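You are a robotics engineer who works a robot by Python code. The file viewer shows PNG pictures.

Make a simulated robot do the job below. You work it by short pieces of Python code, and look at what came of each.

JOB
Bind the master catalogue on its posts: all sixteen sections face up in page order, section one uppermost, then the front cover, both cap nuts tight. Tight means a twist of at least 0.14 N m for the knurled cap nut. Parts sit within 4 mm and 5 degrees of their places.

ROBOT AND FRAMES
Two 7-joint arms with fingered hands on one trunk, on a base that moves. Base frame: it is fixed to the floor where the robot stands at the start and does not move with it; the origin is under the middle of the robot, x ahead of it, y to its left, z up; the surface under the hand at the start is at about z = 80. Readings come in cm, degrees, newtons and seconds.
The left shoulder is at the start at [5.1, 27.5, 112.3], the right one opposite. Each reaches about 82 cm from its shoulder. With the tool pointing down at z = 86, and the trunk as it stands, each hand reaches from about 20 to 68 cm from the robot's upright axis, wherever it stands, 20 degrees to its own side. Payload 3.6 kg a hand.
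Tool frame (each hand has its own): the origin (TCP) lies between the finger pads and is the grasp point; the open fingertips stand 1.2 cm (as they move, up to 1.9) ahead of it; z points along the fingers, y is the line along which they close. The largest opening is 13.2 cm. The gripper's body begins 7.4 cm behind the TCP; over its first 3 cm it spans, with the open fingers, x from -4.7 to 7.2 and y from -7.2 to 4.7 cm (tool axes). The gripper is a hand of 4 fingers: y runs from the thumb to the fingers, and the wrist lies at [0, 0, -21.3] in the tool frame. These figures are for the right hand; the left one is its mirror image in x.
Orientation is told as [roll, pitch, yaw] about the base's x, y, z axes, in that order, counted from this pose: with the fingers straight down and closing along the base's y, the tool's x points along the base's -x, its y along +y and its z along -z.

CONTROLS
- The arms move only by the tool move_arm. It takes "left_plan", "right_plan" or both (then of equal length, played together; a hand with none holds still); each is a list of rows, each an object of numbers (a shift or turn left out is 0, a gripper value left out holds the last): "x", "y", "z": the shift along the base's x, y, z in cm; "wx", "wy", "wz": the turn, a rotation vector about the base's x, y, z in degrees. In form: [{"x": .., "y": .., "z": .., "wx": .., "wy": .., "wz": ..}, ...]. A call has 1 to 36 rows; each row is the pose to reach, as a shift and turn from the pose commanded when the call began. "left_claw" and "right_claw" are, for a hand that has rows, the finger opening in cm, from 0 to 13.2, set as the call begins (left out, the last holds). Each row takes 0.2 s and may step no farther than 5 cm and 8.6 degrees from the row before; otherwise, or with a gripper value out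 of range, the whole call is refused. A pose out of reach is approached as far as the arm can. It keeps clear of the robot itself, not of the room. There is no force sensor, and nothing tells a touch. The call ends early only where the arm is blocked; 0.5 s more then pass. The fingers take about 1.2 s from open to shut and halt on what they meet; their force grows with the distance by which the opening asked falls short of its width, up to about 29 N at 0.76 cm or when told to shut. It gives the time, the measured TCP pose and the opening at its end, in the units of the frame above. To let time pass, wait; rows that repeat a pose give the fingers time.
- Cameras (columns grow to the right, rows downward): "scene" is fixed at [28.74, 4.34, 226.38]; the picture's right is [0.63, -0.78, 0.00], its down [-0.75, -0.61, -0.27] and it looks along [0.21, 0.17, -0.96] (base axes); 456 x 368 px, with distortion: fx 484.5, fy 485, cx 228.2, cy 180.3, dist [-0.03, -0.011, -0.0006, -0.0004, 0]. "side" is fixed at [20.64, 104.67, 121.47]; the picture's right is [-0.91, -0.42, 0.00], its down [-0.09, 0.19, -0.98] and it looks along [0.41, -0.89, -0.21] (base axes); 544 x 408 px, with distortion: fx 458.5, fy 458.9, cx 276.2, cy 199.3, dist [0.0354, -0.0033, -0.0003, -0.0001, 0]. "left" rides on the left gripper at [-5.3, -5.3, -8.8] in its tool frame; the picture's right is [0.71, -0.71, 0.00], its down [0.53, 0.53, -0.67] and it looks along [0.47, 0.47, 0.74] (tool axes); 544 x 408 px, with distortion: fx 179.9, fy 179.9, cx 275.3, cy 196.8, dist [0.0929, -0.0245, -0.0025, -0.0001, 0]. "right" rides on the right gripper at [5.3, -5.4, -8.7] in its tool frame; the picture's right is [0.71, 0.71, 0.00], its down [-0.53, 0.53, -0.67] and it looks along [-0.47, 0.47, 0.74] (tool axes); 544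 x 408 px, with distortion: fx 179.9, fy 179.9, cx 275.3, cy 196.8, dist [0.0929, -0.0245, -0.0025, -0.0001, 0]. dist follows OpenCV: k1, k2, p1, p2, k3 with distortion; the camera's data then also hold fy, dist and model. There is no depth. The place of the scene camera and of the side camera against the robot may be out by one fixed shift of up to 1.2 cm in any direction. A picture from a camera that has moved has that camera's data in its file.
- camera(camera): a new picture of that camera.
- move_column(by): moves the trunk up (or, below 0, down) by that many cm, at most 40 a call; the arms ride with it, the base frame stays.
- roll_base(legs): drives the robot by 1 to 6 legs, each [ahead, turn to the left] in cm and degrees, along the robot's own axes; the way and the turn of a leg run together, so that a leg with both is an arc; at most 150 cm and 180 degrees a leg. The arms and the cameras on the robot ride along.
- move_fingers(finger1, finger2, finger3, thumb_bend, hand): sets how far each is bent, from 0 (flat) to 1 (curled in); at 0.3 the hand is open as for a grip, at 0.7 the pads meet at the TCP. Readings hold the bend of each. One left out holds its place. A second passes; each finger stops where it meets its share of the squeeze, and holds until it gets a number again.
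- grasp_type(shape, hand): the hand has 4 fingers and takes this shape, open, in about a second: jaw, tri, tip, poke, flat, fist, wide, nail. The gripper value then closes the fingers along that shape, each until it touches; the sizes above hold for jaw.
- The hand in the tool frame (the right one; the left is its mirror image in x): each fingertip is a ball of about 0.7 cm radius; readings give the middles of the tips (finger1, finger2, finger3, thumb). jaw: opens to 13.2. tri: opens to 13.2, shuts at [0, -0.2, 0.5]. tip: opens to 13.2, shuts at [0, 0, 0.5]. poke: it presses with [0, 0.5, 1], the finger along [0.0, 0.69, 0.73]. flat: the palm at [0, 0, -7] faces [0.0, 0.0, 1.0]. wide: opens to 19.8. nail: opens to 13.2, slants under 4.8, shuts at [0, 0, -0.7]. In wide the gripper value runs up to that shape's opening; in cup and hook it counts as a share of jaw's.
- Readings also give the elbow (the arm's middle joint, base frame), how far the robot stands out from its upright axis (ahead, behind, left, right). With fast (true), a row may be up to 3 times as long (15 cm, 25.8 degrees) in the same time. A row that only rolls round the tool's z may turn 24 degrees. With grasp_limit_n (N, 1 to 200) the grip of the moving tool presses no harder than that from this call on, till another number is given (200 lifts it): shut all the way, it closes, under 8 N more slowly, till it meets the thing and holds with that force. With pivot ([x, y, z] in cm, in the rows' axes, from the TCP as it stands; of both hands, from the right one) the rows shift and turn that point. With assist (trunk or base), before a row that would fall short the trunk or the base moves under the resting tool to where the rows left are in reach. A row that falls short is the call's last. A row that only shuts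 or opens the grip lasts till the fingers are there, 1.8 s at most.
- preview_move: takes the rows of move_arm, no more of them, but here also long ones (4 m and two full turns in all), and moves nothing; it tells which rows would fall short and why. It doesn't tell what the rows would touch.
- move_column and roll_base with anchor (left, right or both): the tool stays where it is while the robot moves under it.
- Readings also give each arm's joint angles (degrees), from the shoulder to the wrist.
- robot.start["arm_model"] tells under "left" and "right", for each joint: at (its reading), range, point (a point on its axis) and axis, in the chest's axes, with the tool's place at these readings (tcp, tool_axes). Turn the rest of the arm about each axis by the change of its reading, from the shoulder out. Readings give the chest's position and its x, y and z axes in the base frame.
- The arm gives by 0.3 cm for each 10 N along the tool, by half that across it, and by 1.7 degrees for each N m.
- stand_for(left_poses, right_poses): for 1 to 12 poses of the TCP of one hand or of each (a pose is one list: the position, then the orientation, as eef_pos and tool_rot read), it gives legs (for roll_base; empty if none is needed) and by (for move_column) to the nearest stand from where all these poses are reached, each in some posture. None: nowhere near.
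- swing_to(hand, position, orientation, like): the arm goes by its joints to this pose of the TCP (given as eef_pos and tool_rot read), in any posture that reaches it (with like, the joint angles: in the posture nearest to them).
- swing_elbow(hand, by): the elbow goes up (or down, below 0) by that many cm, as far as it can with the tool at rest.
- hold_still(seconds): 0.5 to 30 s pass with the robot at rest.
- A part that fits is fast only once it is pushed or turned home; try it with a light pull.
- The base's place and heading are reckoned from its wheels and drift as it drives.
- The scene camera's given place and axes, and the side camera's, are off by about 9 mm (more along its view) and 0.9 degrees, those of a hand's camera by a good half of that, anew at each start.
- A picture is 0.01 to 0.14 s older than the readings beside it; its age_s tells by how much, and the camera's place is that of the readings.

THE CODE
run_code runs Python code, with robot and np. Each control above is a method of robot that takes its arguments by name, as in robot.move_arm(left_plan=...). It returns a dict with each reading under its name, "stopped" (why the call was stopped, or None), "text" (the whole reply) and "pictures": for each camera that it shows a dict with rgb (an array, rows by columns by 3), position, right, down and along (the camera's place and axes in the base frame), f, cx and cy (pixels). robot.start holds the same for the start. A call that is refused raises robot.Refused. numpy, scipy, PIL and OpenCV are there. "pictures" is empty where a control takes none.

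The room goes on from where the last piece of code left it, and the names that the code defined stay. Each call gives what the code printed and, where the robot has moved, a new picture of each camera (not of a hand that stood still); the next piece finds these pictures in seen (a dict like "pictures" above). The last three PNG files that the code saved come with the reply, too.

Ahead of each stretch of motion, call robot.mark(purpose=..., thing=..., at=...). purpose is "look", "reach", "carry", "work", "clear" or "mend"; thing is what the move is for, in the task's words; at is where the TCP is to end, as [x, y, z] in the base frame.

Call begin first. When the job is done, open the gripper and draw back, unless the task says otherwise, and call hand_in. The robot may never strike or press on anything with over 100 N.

Request:
begin()

```text
The code runs in /workdir/runs/start0.
t: 0.0
left_eef_pos: [32.95, 35.22, 117.52]
left_tool_rot: [0.0, 0.0, 0.0]
left_gripper_width: 13.2
left_shape: jaw
left_bend: [0.3, 0.3, 0.3, 0.3]
left_fingertips: [[-7.28, 0.04, 0.56], [-0.04, 7.23, 0.5], [7.34, 0.0, 0.47], [0.08, -7.23, 0.43]]
left_joint angles: [109.5, 91.2, -62.7, 109.6, -53.9, 115.2, -37.3]
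left_elbow: [15.74, 54.04, 125.25]
right_eef_pos: [35.24, -3.89, 118.09]
right_tool_rot: [0.0, 0.1, 0.0]
right_gripper_width: 13.18
right_shape: jaw
right_bend: [0.3, 0.3, 0.3, 0.3]
right_fingertips: [[7.2, -0.05, 0.51], [0.0, 7.18, 0.48], [-7.22, 0.0, 0.44], [-0.01, -7.34, 0.48]]
right_joint angles: [113.8, 33.6, -51.5, 89.2, 116.4, -114.5, 1.0]
right_elbow: [32.89, -29.71, 126.34]
trunk travel left (down, up): [-37.5, 30.1]
robot x, y, heading: [-0.16, 0.05, -0.1]
stands out: [43.2, 25.0, 60.9, 36.3]
chest position: [1.04, -0.03, 109.76]
chest axes: [[0.9987, -0.0001, -0.0501], [0.0001, 1.0, 0.0], [0.0501, 0.0, 0.9987]]
at 0 s; pictures: scene, right, left, side
```

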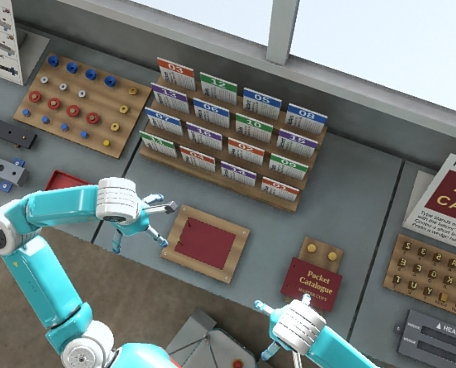

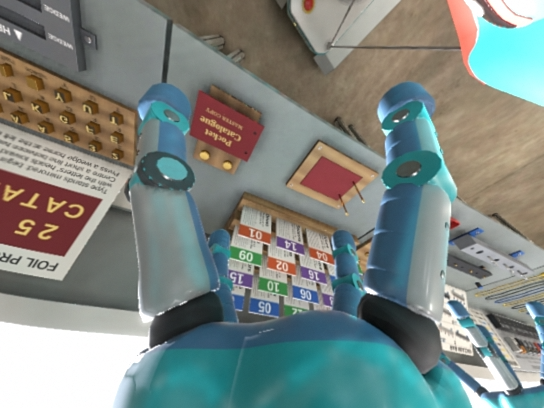

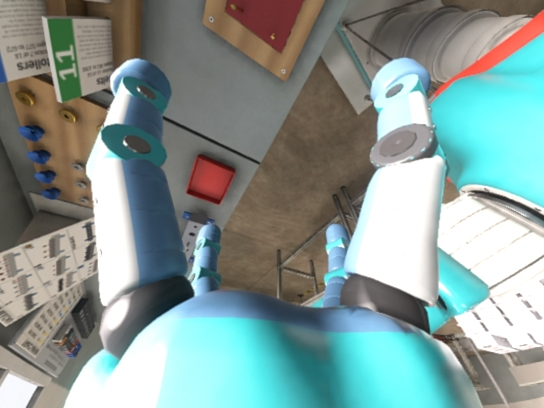

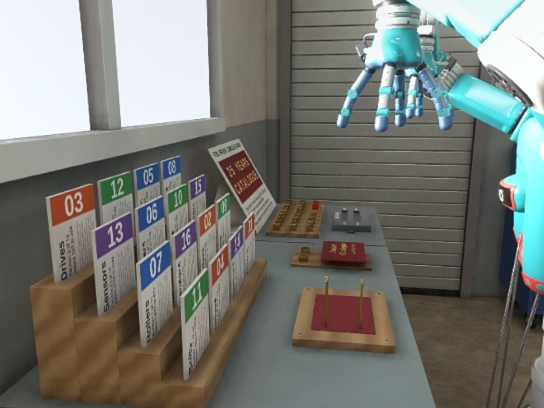

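```python
import numpy as np, cv2, json
from PIL import Image
S=robot.start
print(S.keys())
print(S['arm_model'])
for k,p in S['pictures'].items():
    print(k,{a:b for a,b in p.items() if a!='rgb'}, p['rgb'].shape)
def save(name,rgb,box=None,s=3):
    im=Image.fromarray(rgb)
    if box: im=im.crop(box)
    im=im.resize((int(im.width*s),int(im.height*s)),Image.LANCZOS); im.save(name)
P=S['pictures']
save('scene.png',P['scene']['rgb'],(120,40,370,330),4.5)
save('side.png',P['side']['rgb'],(20,130,420,408),3.5)
save('right.png',P['right']['rgb'],(170,60,400,330),4.5)
```

```text
dict_keys(['stopped', 'text', 't', 'left_eef_pos', 'left_tool_rot', 'left_gripper_width', 'left_shape', 'left_bend', 'left_fingertips', 'left_joint angles', 'left_elbow', 'right_eef_pos', 'right_tool_rot', 'right_gripper_width', 'right_shape', 'right_bend', 'right_fingertips', 'right_joint angles', 'right_elbow', 'trunk travel left (down, up)', 'robot x, y, heading', 'stands out', 'chest position', 'chest axes', 'pictures', 'arm_model'])
{'left': {'at': [109.52, 91.2, -62.68, 109.63, -53.9, 115.24, -37.28], 'range': [[-66.0, 170.0], [-23.0, 147.0], [-147.0, 147.0], [2.0, 144.0], [-164.0, 164.0], [-115.0, 115.0], [-172.0, 172.0]], 'point': [[1.9, 21.45, 0.15], [3.8, 27.46, 2.71], [6.22, 35.8, 6.2], [13.79, 53.97, 16.12], [19.99, 49.35, 21.92], [30.29, 35.26, 30.8], [30.57, 35.26, 25.3]], 'axis': [[0.0002, -0.9553, -0.2956], [-0.3348, -0.2786, 0.9002], [-0.2593, -0.8912, -0.3723], [0.7132, 0.0832, -0.696], [-0.5263, 0.7194, -0.4533], [0.7943, 0.6062, 0.0399], [-0.0502, 0.0, 0.9987]], 'slides': [False, False, False, False, False, False, False], 'tcp': [31.36, 35.26, 9.53], 'tool_axes': [[-0.9987, -0.0007, -0.0502], [-0.0007, 1.0, 0.0], [0.0502, 0.0, -0.9987]]}, 'right': {'at': [113.83, 33.62, -51.55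, 89.19, 116.39, -114.46, 0.97], 'range': [[-66.0, 170.0], [-23.0, 147.0], [-147.0, 147.0], [2.0, 144.0], [-164.0, 164.0], [-115.0, 115.0], [-172.0, 172.0]], 'point': [[1.9, -21.46, 0.15], [3.74, -27.43, 2.84], [11.95, -28.89, 7.1], [30.96, -29.63, 18.21], [33.19, -21.74, 23.33], [32.47, -3.92, 31.42], [32.74, -3.91, 25.93]], 'axis': [[-0.0002, -0.9554, 0.2955], [0.4047, -0.2703, -0.8736], [0.8771, -0.1557, 0.4544], [-0.4779, -0.3792, 0.7924], [-0.0366, 0.9098, 0.4133], [0.9986, 0.0176, 0.0497], [0.0497, 0.0007, -0.9988]], 'slides': [False, False, False, False, False, False, False], 'tcp': [33.53, -3.9, 10.16], 'tool_axes': [[-0.9988, -0.0007, -0.0497], [-0.0007, 1.0, 0.0007], [0.0497, 0.0007, -0.9988]]}}
scene {'position': array([ 28.74,   4.34, 226.38]), 'right': array([ 0.6294, -0.7771,  0.    ]), 'down': array([-0.7476, -0.6054, -0.273 ]), 'along': array([ 0.2122,  0.1718, -0.962 ]), 'f': 484.5, 'cx': 228.2, 'cy': 180.3, 'fy': 485.0, 'dist': array([-0.03  , -0.011 , -0.0006, -0.0004,  0.    ]), 'model': 'radial', 'age_s': 0.026} (368, 456, 3)
right {'position': array([ 29.82,  -9.34, 126.8 ]), 'right': array([-0.7082,  0.706 , -0.    ]), 'down': array([0.5255, 0.5272, 0.6678]), 'along': array([ 0.4715,  0.4729, -0.7444]), 'f': 179.9, 'cx': 275.3, 'cy': 196.8, 'fy': 179.9, 'dist': array([ 0.0929, -0.0245, -0.0025, -0.0001,  0.    ]), 'model': 'radial', 'age_s': 0.04} (408, 544, 3)
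left {'position': array([ 38.51,  29.89, 126.28]), 'right': array([-7.063e-01, -7.079e-01,  7.000e-04]), 'down': array([-0.5256,  0.5251,  0.6693]), 'along': array([-0.4741,  0.4724, -0.7429]), 'f': 179.9, 'cx': 275.3, 'cy': 196.8, 'fy': 179.9, 'dist': array([ 0.0929, -0.0245, -0.0025, -0.0001,  0.    ]), 'model': 'radial', 'age_s': 0.051} (408, 544, 3)
side {'position': array([ 20.64, 104.67, 121.47]), 'right': array([-0.9081, -0.4188,  0.    ]), 'down': array([-0.0862,  0.1869, -0.9786]), 'along': array([ 0.4098, -0.8886, -0.2058]), 'f': 458.5, 'cx': 276.2, 'cy': 199.3, 'fy': 458.9, 'dist': array([ 0.0354, -0.0033, -0.0003, -0.0001,  0.    ]), 'model': 'radial', 'age_s': 0.033} (408, 544, 3)
at 0 s; pictures: scene.png, side.png, right.png
```

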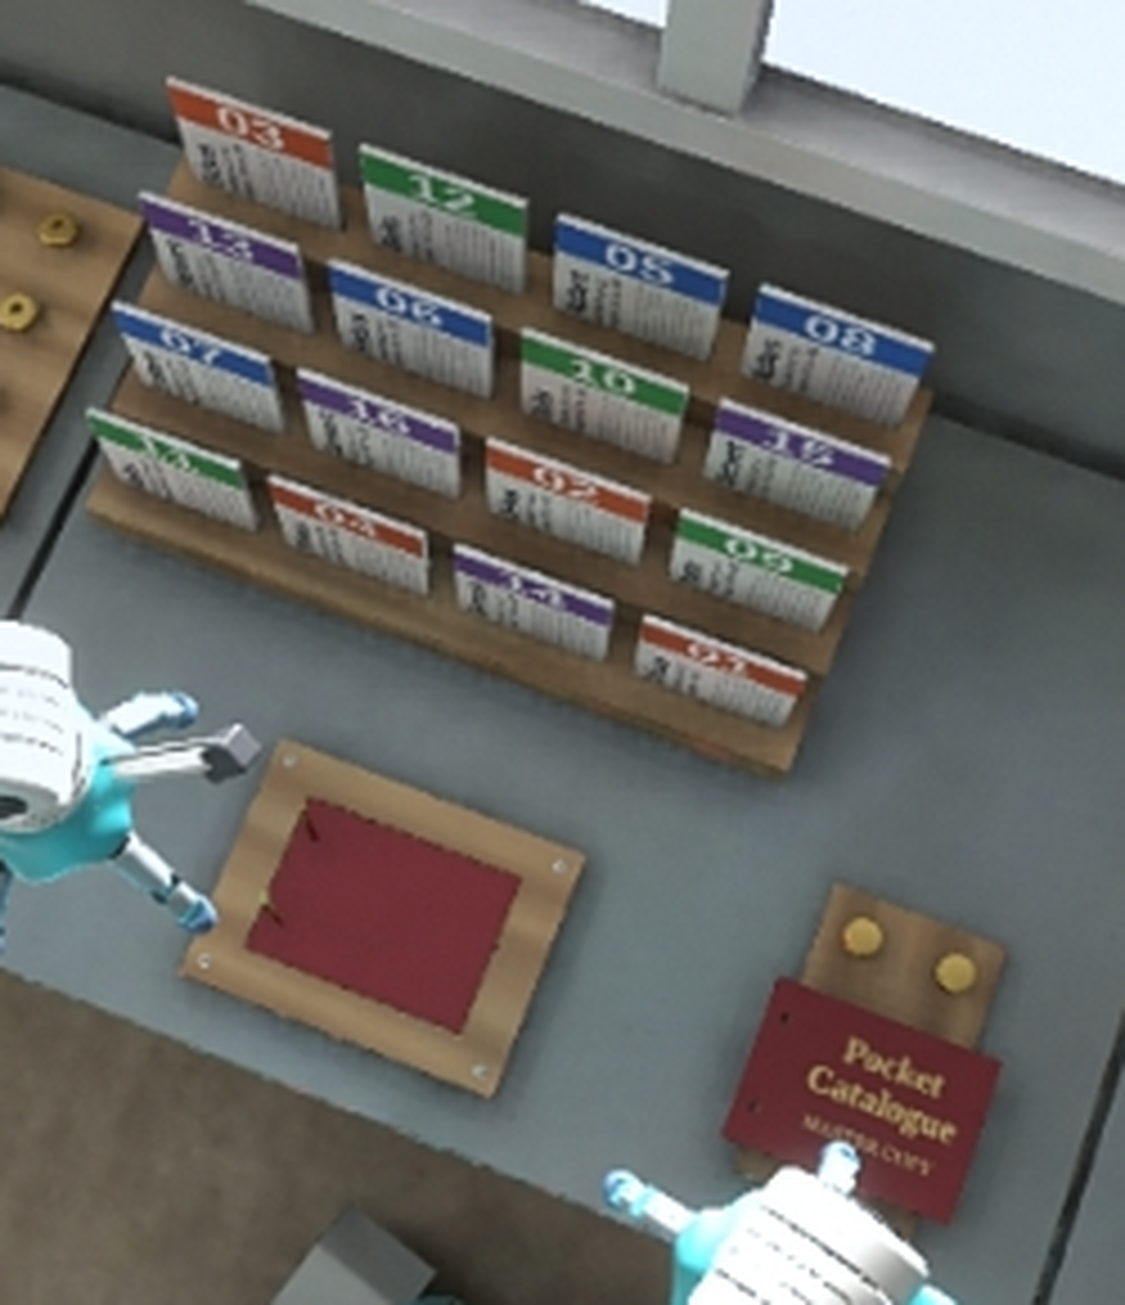

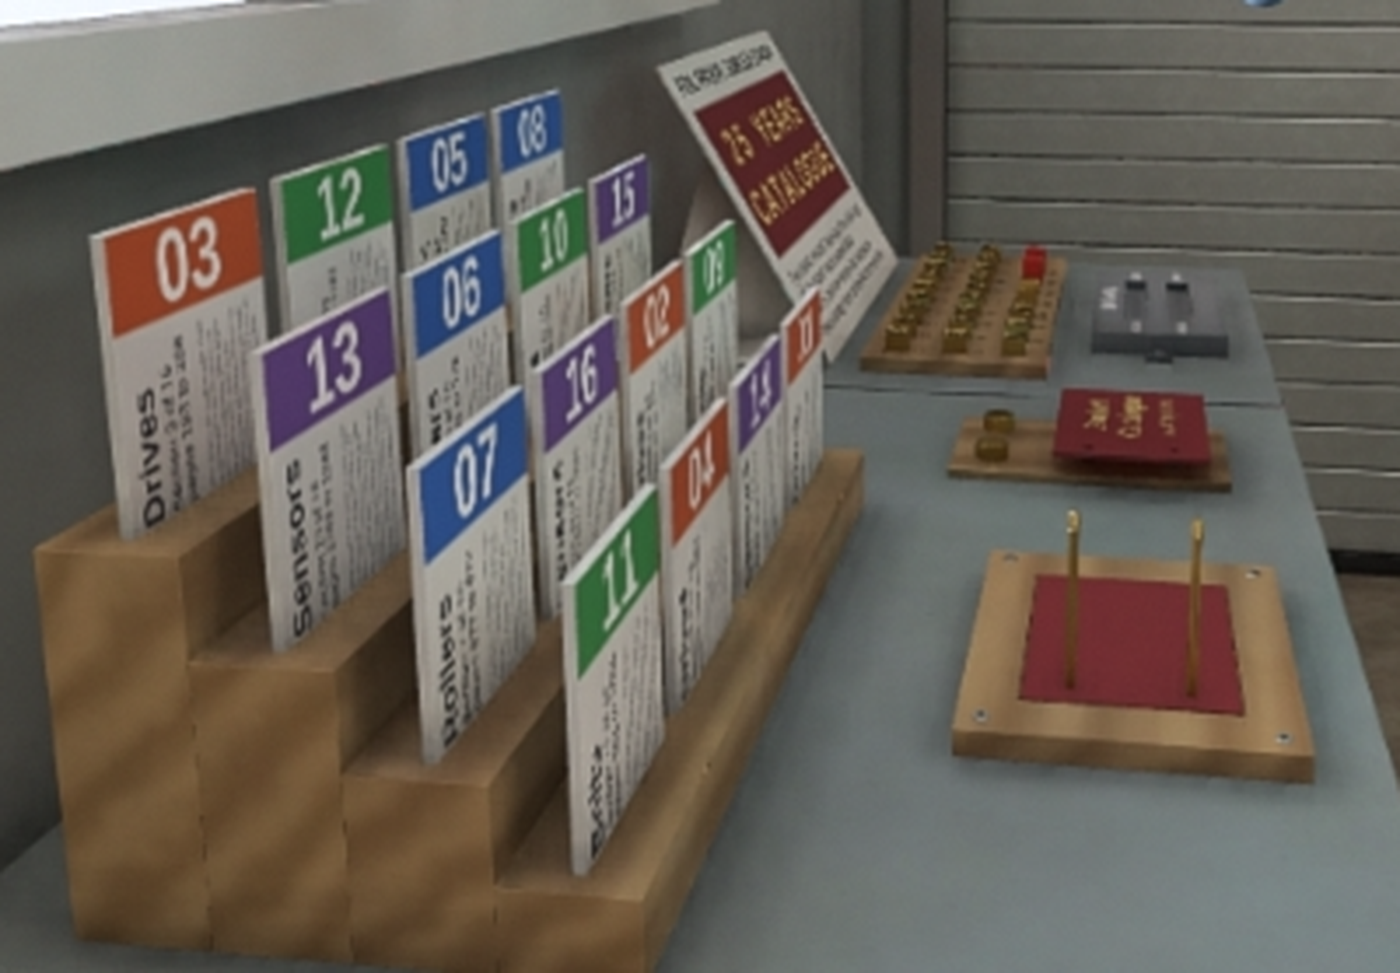

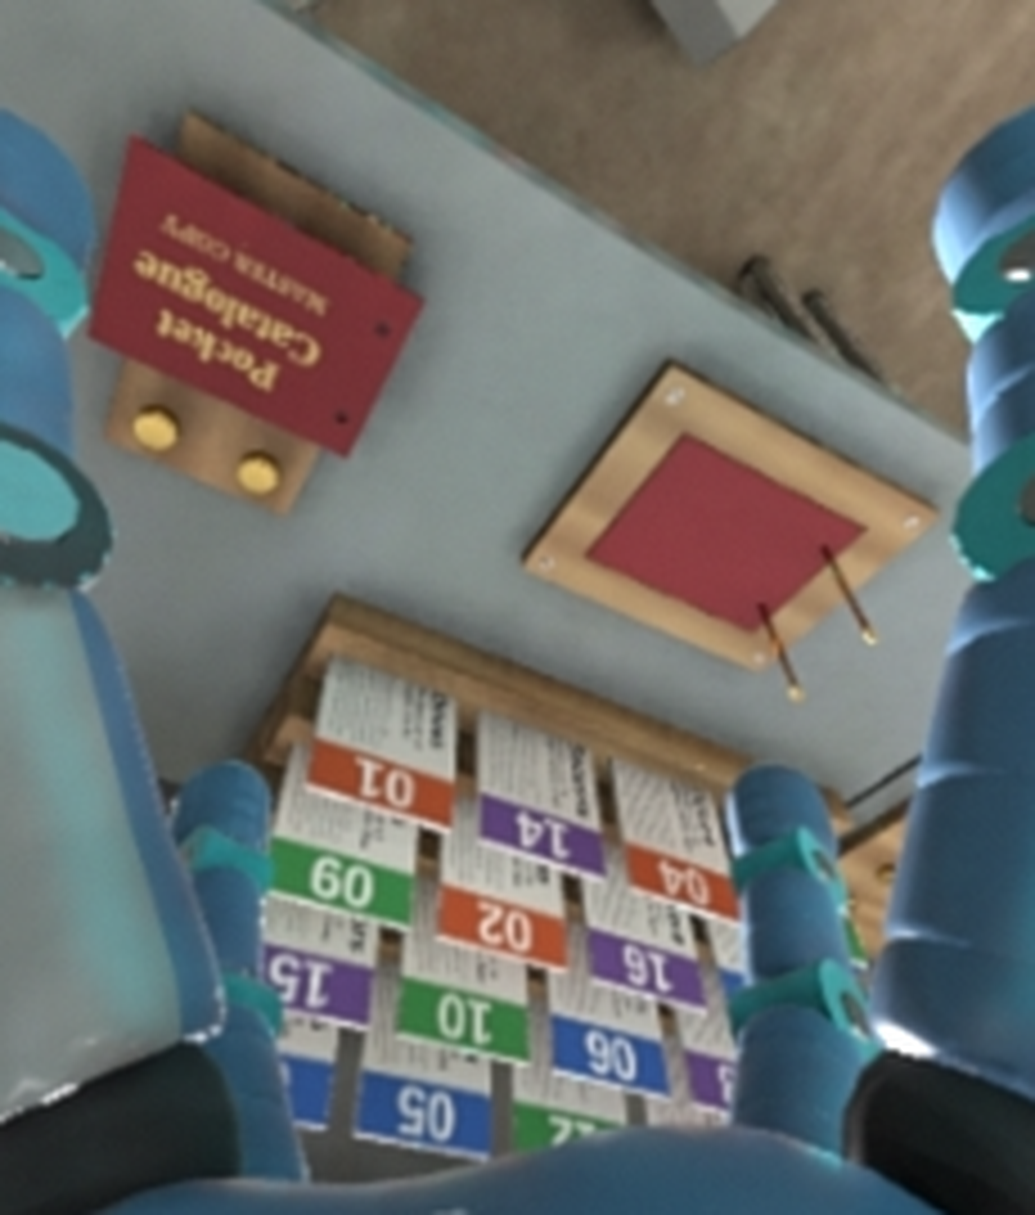

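```python
from scipy.spatial.transform import Rotation as Rot
from scipy.optimize import least_squares
from PIL import ImageDraw
import pickle,time
np.set_printoptions(precision=3,suppress=True,linewidth=160)
def camR(p): return np.array([p['right'],p['down'],p['along']],float)
def K(p): return np.array([[p['f'],0,p['cx']],[0,p.get('fy',p['f']),p['cy']],[0,0,1.]])
def proj(p,X):
    X=np.atleast_2d(np.array(X,float)); c=(X-p['position'])@camR(p).T
    x=c[:,0]/c[:,2];y=c[:,1]/c[:,2];k1,k2,p1,p2,k3=p['dist'];r2=x*x+y*y
    d=1+k1*r2+k2*r2**2+k3*r2**3
    xd=x*d+2*p1*x*y+p2*(r2+2*x*x); yd=y*d+p1*(r2+2*y*y)+2*p2*x*y
    return np.c_[p['f']*xd+p['cx'],p.get('fy',p['f'])*yd+p['cy']]
def ray(p,uv):
    uv=np.array(uv,float).reshape(-1,1,2)
    n=cv2.undistortPointsIter(uv,K(p),np.array(p['dist'],float),None,None,(cv2.TERM_CRITERIA_COUNT|cv2.TERM_CRITERIA_EPS,100,1e-9)).reshape(-1,2)
    d=np.c_[n,np.ones(len(n))]@camR(p); return d/np.linalg.norm(d,axis=1,keepdims=True)
def onz(p,uv,z):
    d=ray(p,uv); t=(z-p['position'][2])/d[:,2]; return p['position']+d*t[:,None]
def tri(obs):
    A=np.zeros((3,3));b=np.zeros(3);L=[]
    for p,uv in obs:
        d=ray(p,uv)[0];M=np.eye(3)-np.outer(d,d);A+=M;b+=M@p['position'];L.append((M,p['position']))
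    X=np.linalg.solve(A,b); return X,[round(float(np.linalg.norm(M@(X-o))),2) for M,o in L]
def zoom(name,p,box,s=8,marks=None,grid=10,gain=1.0):
    rgb=p['rgb'] if isinstance(p,dict) else p
    if gain!=1.0: rgb=np.clip(rgb.astype(float)*gain,0,255).astype(np.uint8)
    x0,y0,x1,y1=[int(v) for v in box]
    im=Image.fromarray(rgb).crop((x0,y0,x1,y1)).resize((int((x1-x0)*s),int((y1-y0)*s)),Image.BICUBIC)
    d=ImageDraw.Draw(im)
    if grid:
        for x in range((x0//grid+1)*grid,x1,grid):
            X=(x-x0+.5)*s; d.line([(X,0),(X,8)],fill=(255,255,0)); d.text((X+2,8),str(x),fill=(255,255,0))
        for y in range((y0//grid+1)*grid,y1,grid):
            Y=(y-y0+.5)*s; d.line([(0,Y),(8,Y)],fill=(255,255,0)); d.text((10,Y-5),str(y),fill=(255,255,0))
    if marks is not None:
        for u,v in np.array(marks).reshape(-1,2):
            X=(u-x0+.5)*s;Y=(v-y0+.5)*s; d.line([(X-5,Y),(X+5,Y)],fill=(0,255,0)); d.line([(X,Y-5),(X,Y+5)],fill=(0,255,0))
    if name: im.save(name)
    return im
def unz(box,s,pts): return np.array(pts,float)/s+np.array(box[:2])-.5
P0=S['pictures']
zoom('a.png',P0['scene'],(150,195,360,320),7)
zoom('b.png',P0['side'],(280,230,410,360),9)
zoom('c.png',P0['right'],(180,75,390,225),7)
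```

```text
at 0 s; pictures: a.png, b.png, c.png
```

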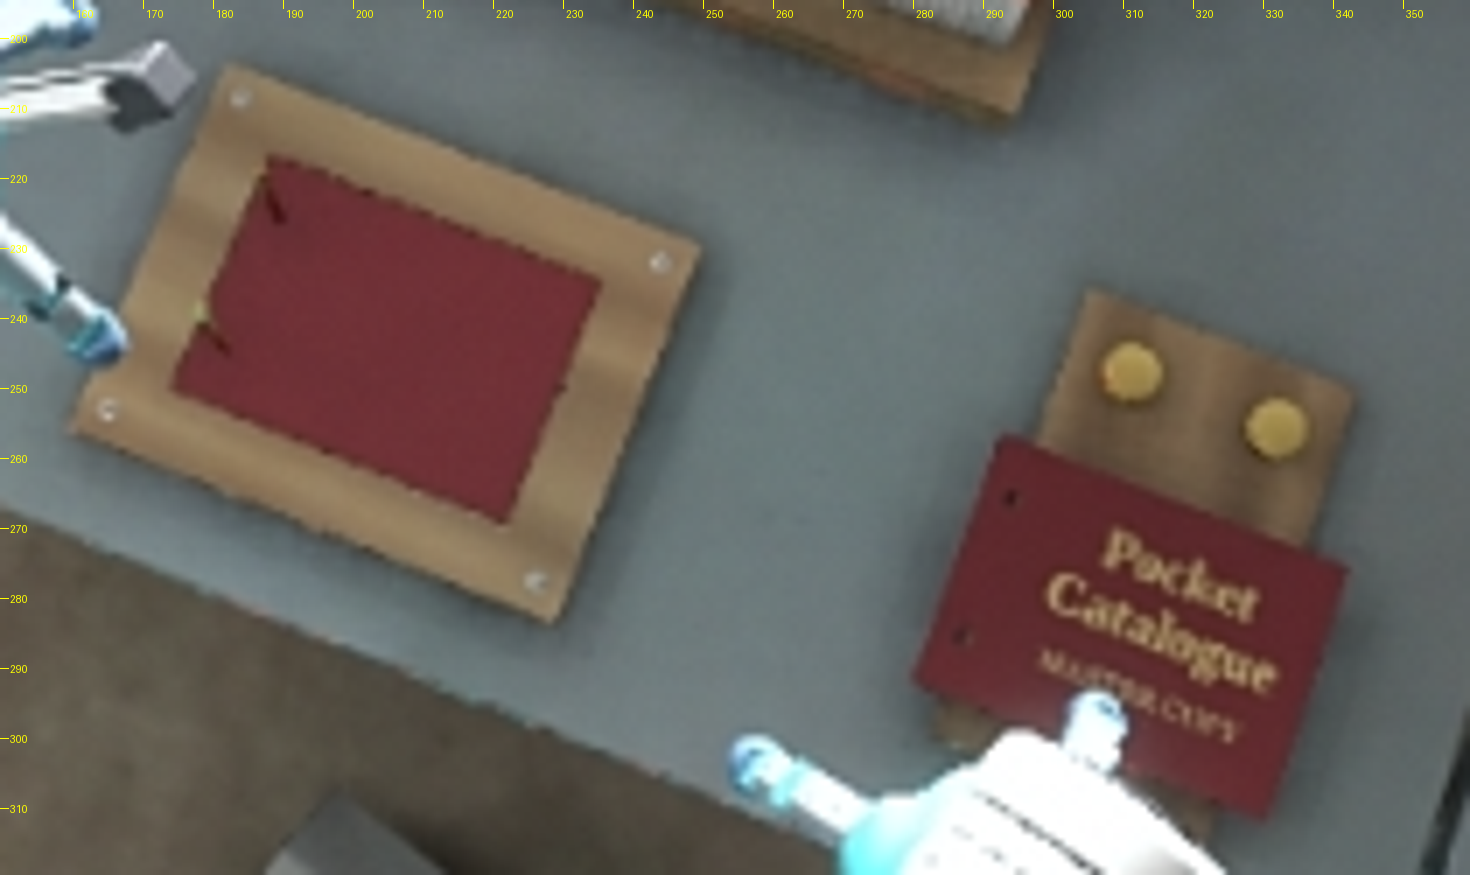

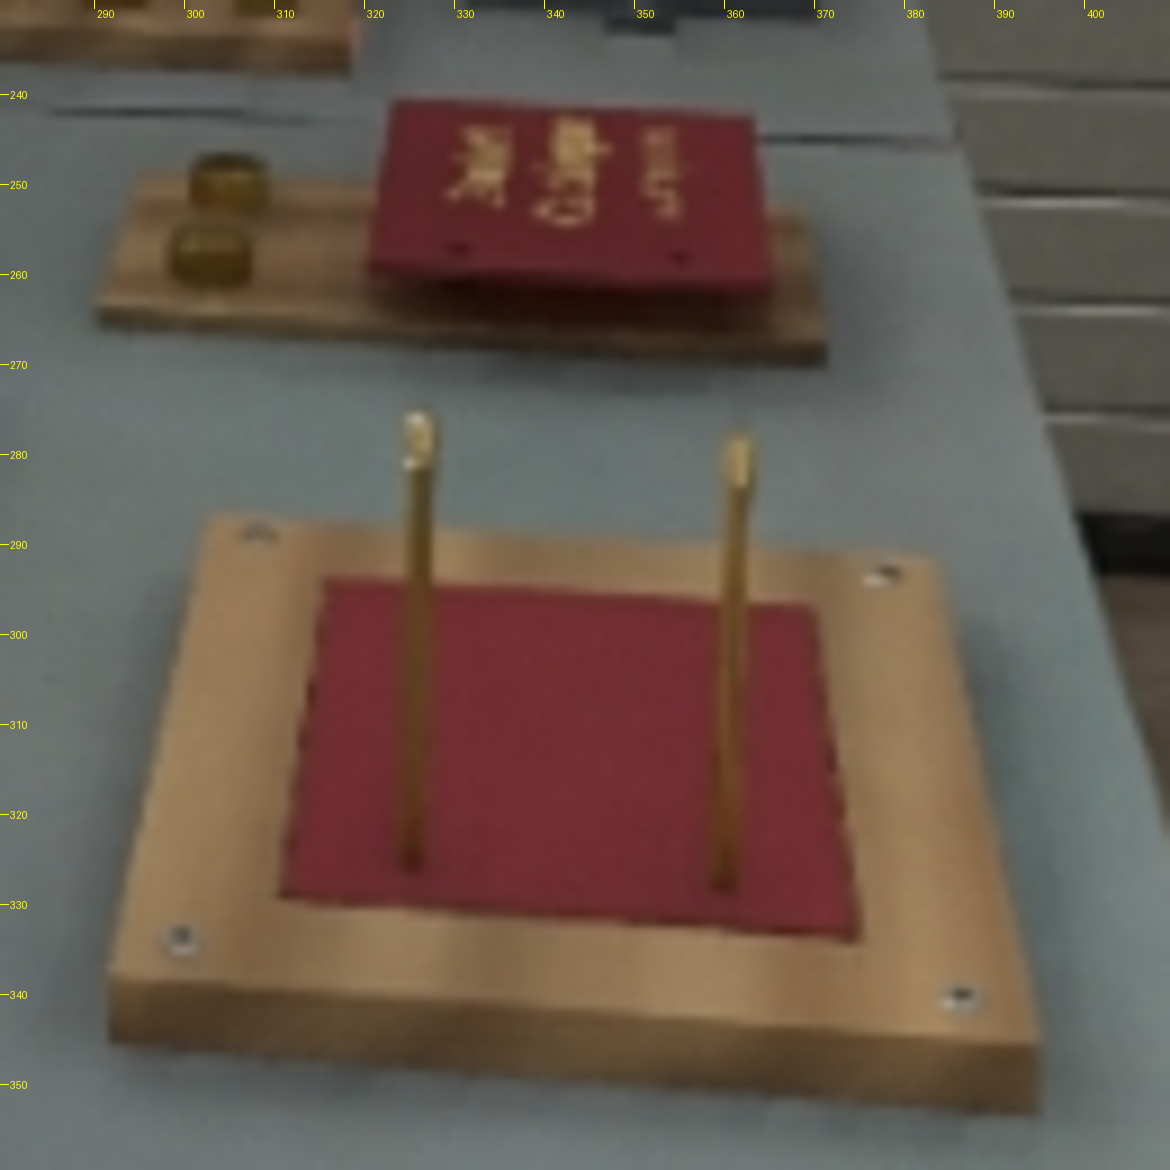

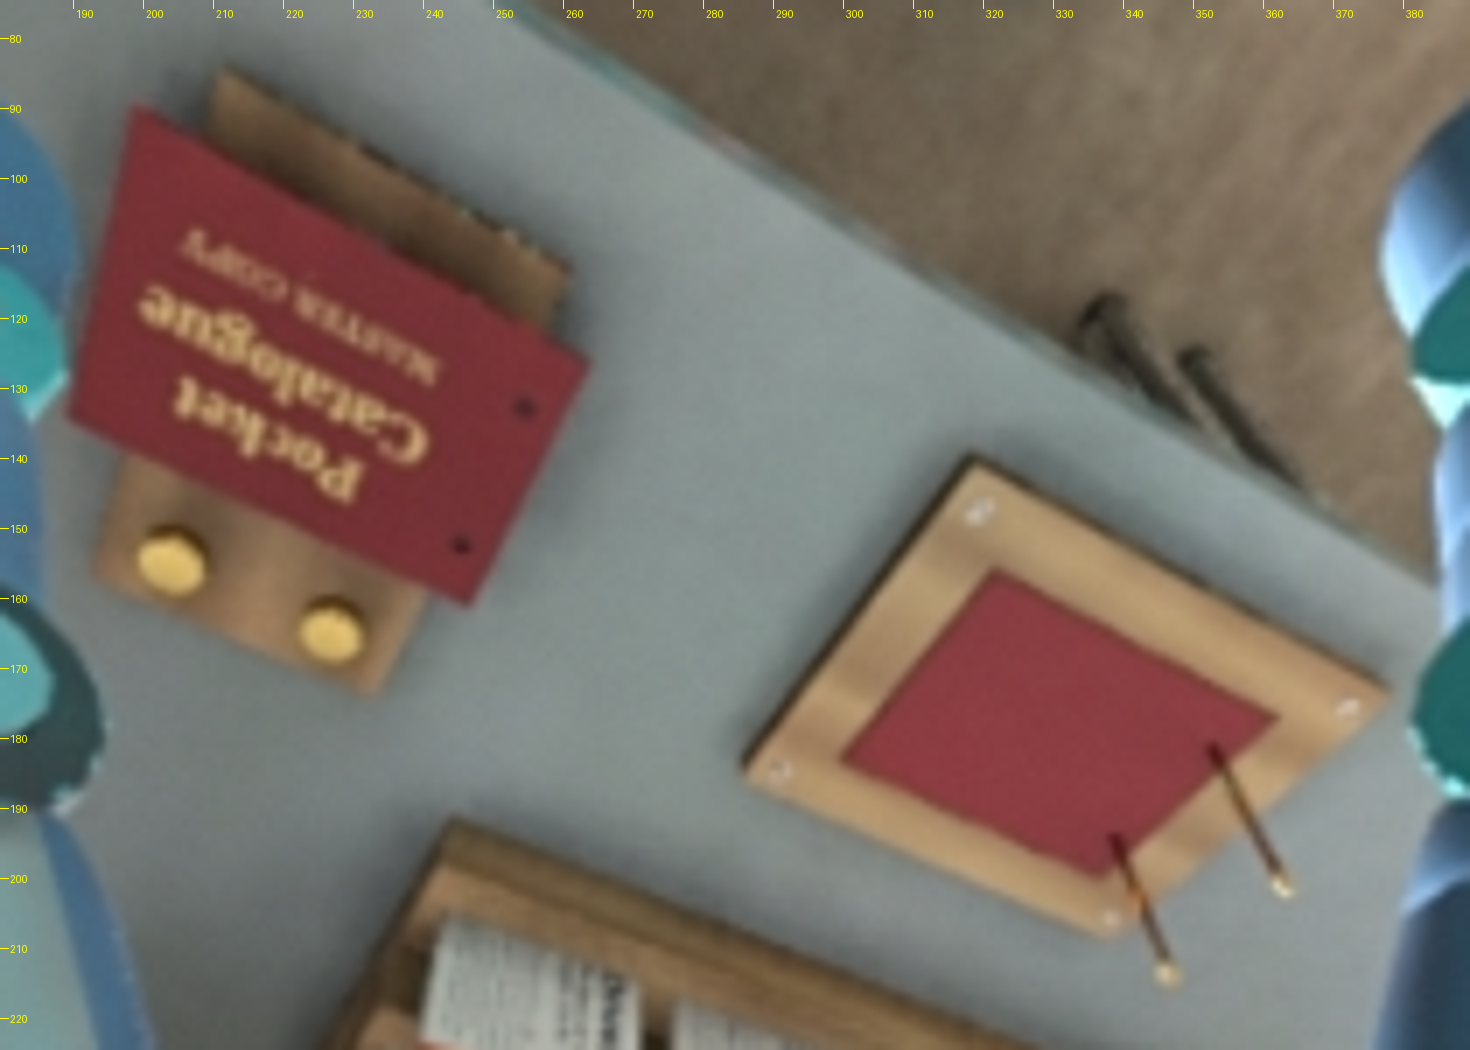

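```python
zoom('a.png',P0['scene'],(130,50,335,220),7)
zoom('b.png',P0['side'],(25,145,280,400),5.5)
zoom('c.png',P0['left'],(0,0,340,130),4.5)
```

```text
at 0 s; pictures: a.png, b.png, c.png
```

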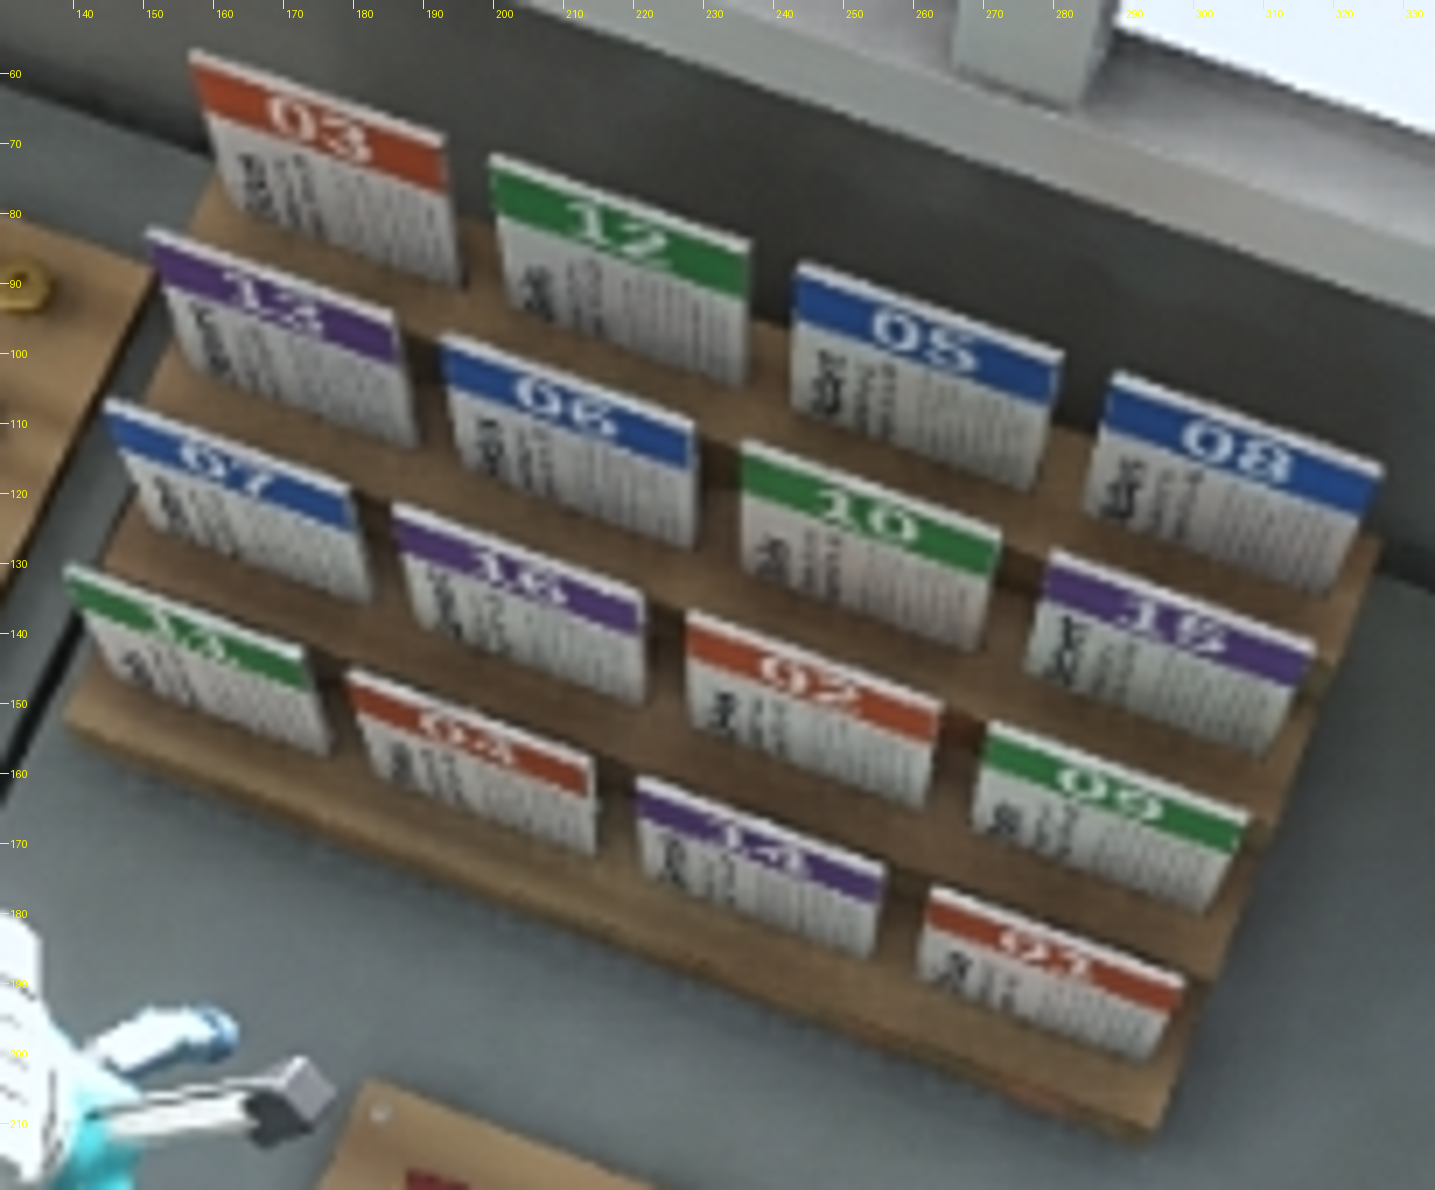

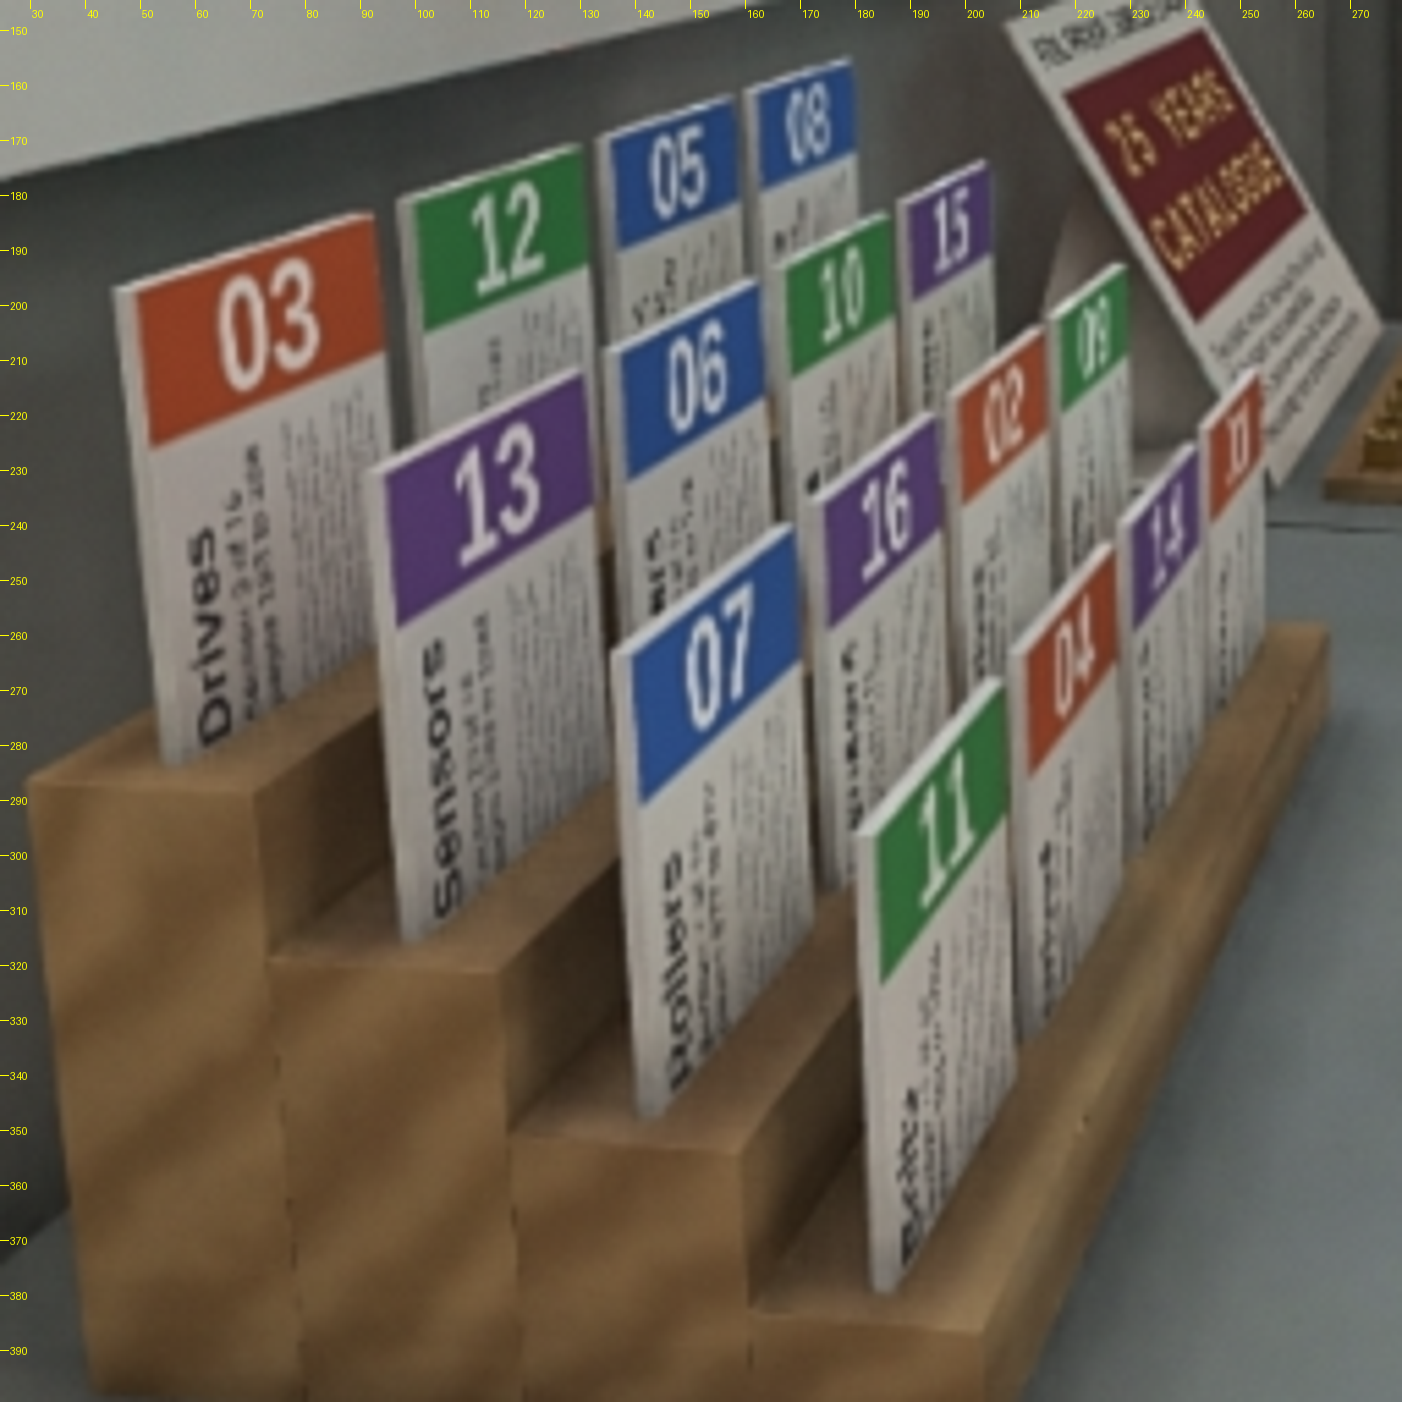

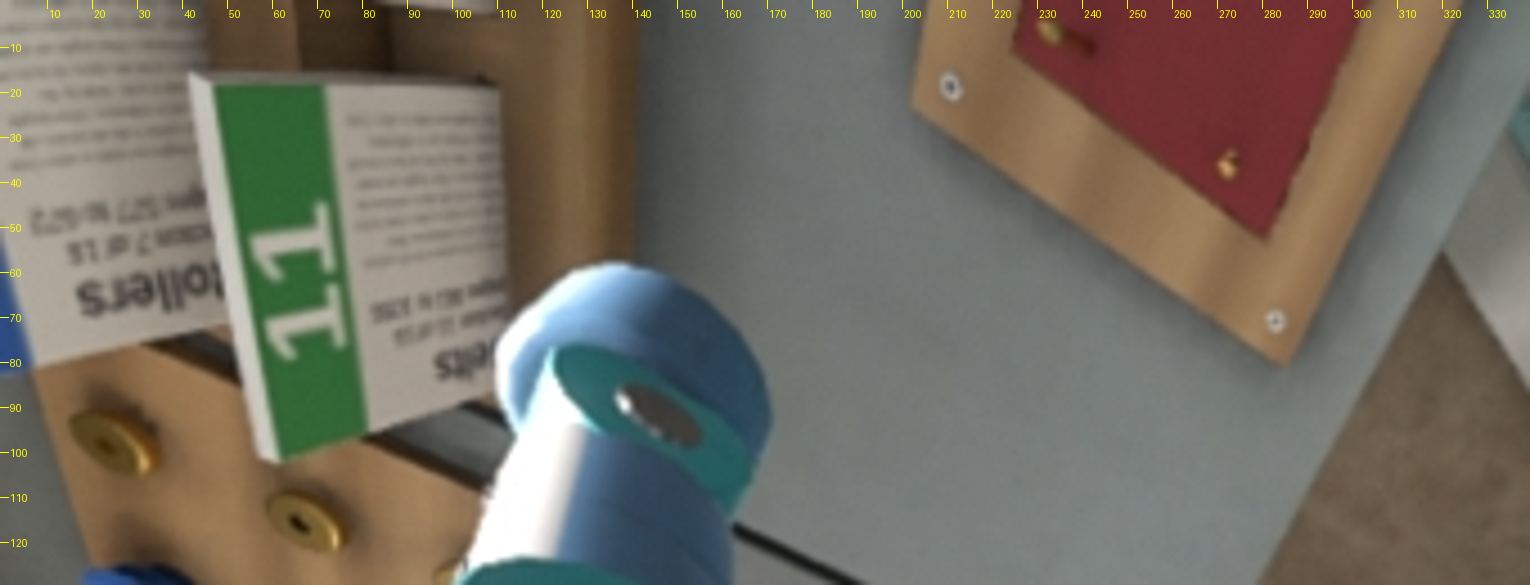

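```python
OBS=[] # (picture key, point name, uv)
PICS={'scene0':('scene',P0['scene']),'side0':('side',P0['side']),'right0':('right',P0['right']),'left0':('left',P0['left'])}
def add(pk,box,s,d):
    for n,uv in d.items(): OBS.append((pk,n,unz(box,s,uv)))
add('scene0',(150,195),7,dict(sFL=(240,98),sFR=(659,262),sNR=(535,580),sNL=(107,409),rFL=(269,153),rFR=(602,283),rNR=(507,526),rNL=(170,388),pbF=(281,219),pbN=(226,351),cFL=(1000,433),cFR=(1350,568),cNR=(1266,822),cNL=(912,680),hF=(1010,497),hN=(961,636),nL=(1132,371),nR=(1277,427)))
add('side0',(280,230),9,dict(sFR=(257,533),sNR=(882,574),sFL=(181,938),sNL=(960,997),rFR=(325,577),rNR=(816,606),rFL=(279,897),rNL=(861,941),pbF=(412,866),pbN=(723,886),ptF=(419,416),ptN=(740,438),cFR=(393,100),cNR=(755,116),cFL=(367,262),cNL=(772,281),hF=(459,249),hN=(680,258),nL=(211,238),nR=(230,166)))
add('right0',(180,75),7,dict(sNR=(979,512),sNL=(1347,708),sFR=(780,770),sFL=(1110,918),rNR=(994,568),rNL=(1281,717),rFR=(839,760),rFL=(1103,881),pbN=(1213,748),pbF=(1115,838),ptN=(1284,888),ptF=(1167,975),cNR=(135,102),cNL=(592,362),cFL=(470,608),cFR=(66,418),hN=(524,407),hF=(461,545),nR=(171,565),nL=(331,636)))
add('left0',(0,0),4.5,{'sFL':(951,87),'sNL':(1275,321),'rFL':(1012,50),'rNL':(1267,240),'ptF':(1048,31),'ptN':(1227,165),'pbF':(1090,47),'11R':(213,85),'11L':(278,461)})
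sc={'03':((192,60),(443,145)),'12':((490,165),(748,252)),'05':((796,273),(1060,362)),'08':((1113,383),(1381,476)),'13':((148,238),(393,321)),'06':((443,345),(694,433)),'10':((741,451),(999,540)),'15':((1050,560),(1313,652)),'07':((106,409),(348,494)),'16':((393,514),(641,602)),'02':((687,621),(940,713)),'09':((989,731),(1247,822)),'11':((66,574),(301,657)),'04':((349,680),(592,765)),'14':((637,785),(883,873)),'01':((931,895),(1183,985))}
sd={'03':((134,292),(374,216)),'12':((414,202),(582,148)),'05':((612,140),(735,99)),'08':((758,93),(852,62)),'13':((385,474),(583,372)),'06':((621,352),(757,281)),'10':((785,270),(889,216)),'15':((909,205),(988,163)),'07':((630,656),(793,527)),'16':((824,502),(935,416)),'02':((959,397),(1043,330)),'09':((1059,316),(1126,266)),'11':((875,836),(1001,681)),'04':((1024,655),(1112,547)),'14':((1130,523),(1196,447)),'01':((1208,428),(1260,372))}
for k in sc:
    add('scene0',(130,50),7,{k+'L':sc[k][0],k+'R':sc[k][1]}); add('side0',(25,145),5.5,{k+'L':sd[k][0],k+'R':sd[k][1]})
names=sorted({o[1] for o in OBS})
for n in names:
    print(n,*tri([(PICS[pk][1],uv) for pk,m,uv in OBS if m==n]))
def toolR(rot): return Rot.from_euler('xyz',rot,degrees=True).as_matrix()@np.diag([-1.,1,-1])
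def tips(r,h): return np.array(r[h+'_eef_pos'])+np.array(r[h+'_fingertips'])@toolR(r[h+'_tool_rot']).T
T=np.r_[tips(S,'left'),tips(S,'right')]
print(T); print(proj(P0['side'],T)); print(proj(P0['scene'],T))
zoom('a.png',P0['side'],(325,60,470,145),9,marks=proj(P0['side'],T))
im=Image.new('RGB',(1500,800))
im.paste(zoom(None,P0['scene'],(100,180,185,265),9,marks=proj(P0['scene'],T)),(0,0));im.paste(zoom(None,P0['scene'],(245,283,325,368),9,marks=proj(P0['scene'],T)),(770,0));im.save('b.png')
zoom('c.png',P0['right'],(220,195,345,320),10)
```

```text
01L [65.337 21.2   96.23 ] [1.25, 1.25]
01R [68.595 11.029 95.978] [1.04, 1.04]
02L [ 67.039  35.283 100.415] [1.3, 1.3]
02R [ 70.275  25.05  100.388] [1.23, 1.23]
03L [ 70.434  63.394 108.787] [1.42, 1.42]
03R [ 73.731  53.204 108.799] [1.3, 1.3]
04L [57.834 45.504 96.013] [1.48, 1.48]
04R [61.129 35.353 95.99 ] [1.32, 1.32]
05L [ 78.014  39.031 108.864] [1.21, 1.21]
05R [ 81.306  28.813 108.939] [1.09, 1.09]
06L [ 68.77   49.235 104.619] [1.42, 1.42]
06R [ 72.062  39.119 104.59 ] [1.37, 1.37]
07L [ 59.527  59.65  100.297] [1.56, 1.56]
07R [ 62.806  49.46  100.287] [1.43, 1.43]
08L [ 81.899  26.728 108.902] [1.09, 1.09]
08R [ 85.141  16.536 108.938] [1.0, 1.0]
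09L [ 70.839  23.058 100.497] [1.21, 1.21]
09R [ 74.071  12.841 100.444] [1.03, 1.03]
10L [ 72.556  37.156 104.597] [1.29, 1.29]
10R [ 75.824  26.955 104.629] [1.15, 1.15]
11L [54.048 57.801 96.126] [0.17, 1.65, 1.52]
11R [57.078 47.922 96.162] [0.36, 1.44, 1.44]
12L [ 74.233  51.228 108.843] [1.33, 1.33]
12R [ 77.523  41.005 108.89 ] [1.2, 1.2]
13L [ 64.959  61.518 104.575] [1.49, 1.49]
13R [ 68.27   51.421 104.577] [1.36, 1.36]
14L [61.589 33.354 96.201] [1.34, 1.34]
14R [64.82  23.255 96.055] [1.17, 1.17]
15L [ 76.377  24.898 104.696] [1.14, 1.14]
15R [ 79.634  14.704 104.739] [1.05, 1.05]
16L [ 63.261  47.44  100.416] [1.43, 1.43]
16R [ 66.588  37.28  100.259] [1.34, 1.34]
cFL [54.45   2.188 83.802] [1.65, 1.4, 1.52]
cFR [ 58.986 -12.378  83.499] [1.77, 1.23, 1.84]
cNL [44.07  -1.013 83.994] [1.71, 1.38, 1.61]
cNR [ 48.478 -15.53   83.625] [1.87, 1.16, 1.93]
hF [52.535  0.241 83.872] [1.61, 1.33, 1.52]
hN [46.785 -1.566 84.   ] [1.67, 1.35, 1.53]
nL [60.195 -0.598 82.661] [1.66, 1.35, 1.58]
nR [62.087 -6.757 82.614] [1.68, 1.31, 1.7]
pbF [43.132 31.847 82.45 ] [1.96, 1.32, 0.82, 0.87]
pbN [37.254 29.537 82.627] [1.59, 1.56, 1.07]
ptF [43.477 32.585 91.577] [0.98, 0.97, 0.12]
ptN [37.805 30.903 91.677] [0.74, 0.91, 0.2]
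rFL [45.06  34.031 82.358] [1.89, 1.38, 0.78, 0.8]
rFR [49.345 19.056 82.433] [1.54, 1.55, 1.2]
rNL [34.651 30.783 82.326] [1.94, 1.12, 0.83, 1.03]
rNR [38.851 15.709 82.644] [1.57, 1.4, 1.22]
sFL [46.131 36.477 82.413] [1.81, 1.39, 0.71, 0.74]
sFR [51.564 17.679 82.509] [1.5, 1.55, 1.18]
sNL [32.46  32.262 82.393] [2.03, 1.12, 0.72, 1.12]
sNR [37.877 13.377 82.682] [1.57, 1.39, 1.21]
[[ 40.23   35.26  116.96 ]
 [ 32.99   42.45  117.02 ]
 [ 25.61   35.22  117.05 ]
 [ 32.87   27.99  117.09 ]
 [ 28.039  -3.94  117.593]
 [ 35.239   3.29  117.61 ]
 [ 42.459  -3.89  117.637]
 [ 35.249 -11.23  117.61 ]]
[[349.538 132.601]
 [387.582 136.658]
 [451.433 134.443]
 [406.741 130.251]
 [454.438 120.387]
 [414.999 121.12 ]
 [387.293 119.439]
 [424.218 118.873]]
[[156.231 191.285]
 [112.513 195.783]
 [113.868 239.74 ]
 [158.814 235.005]
 [256.227 345.348]
 [250.601 296.753]
 [296.635 291.571]
 [303.746 340.254]]
at 0 s; pictures: a.png, b.png, c.png
```

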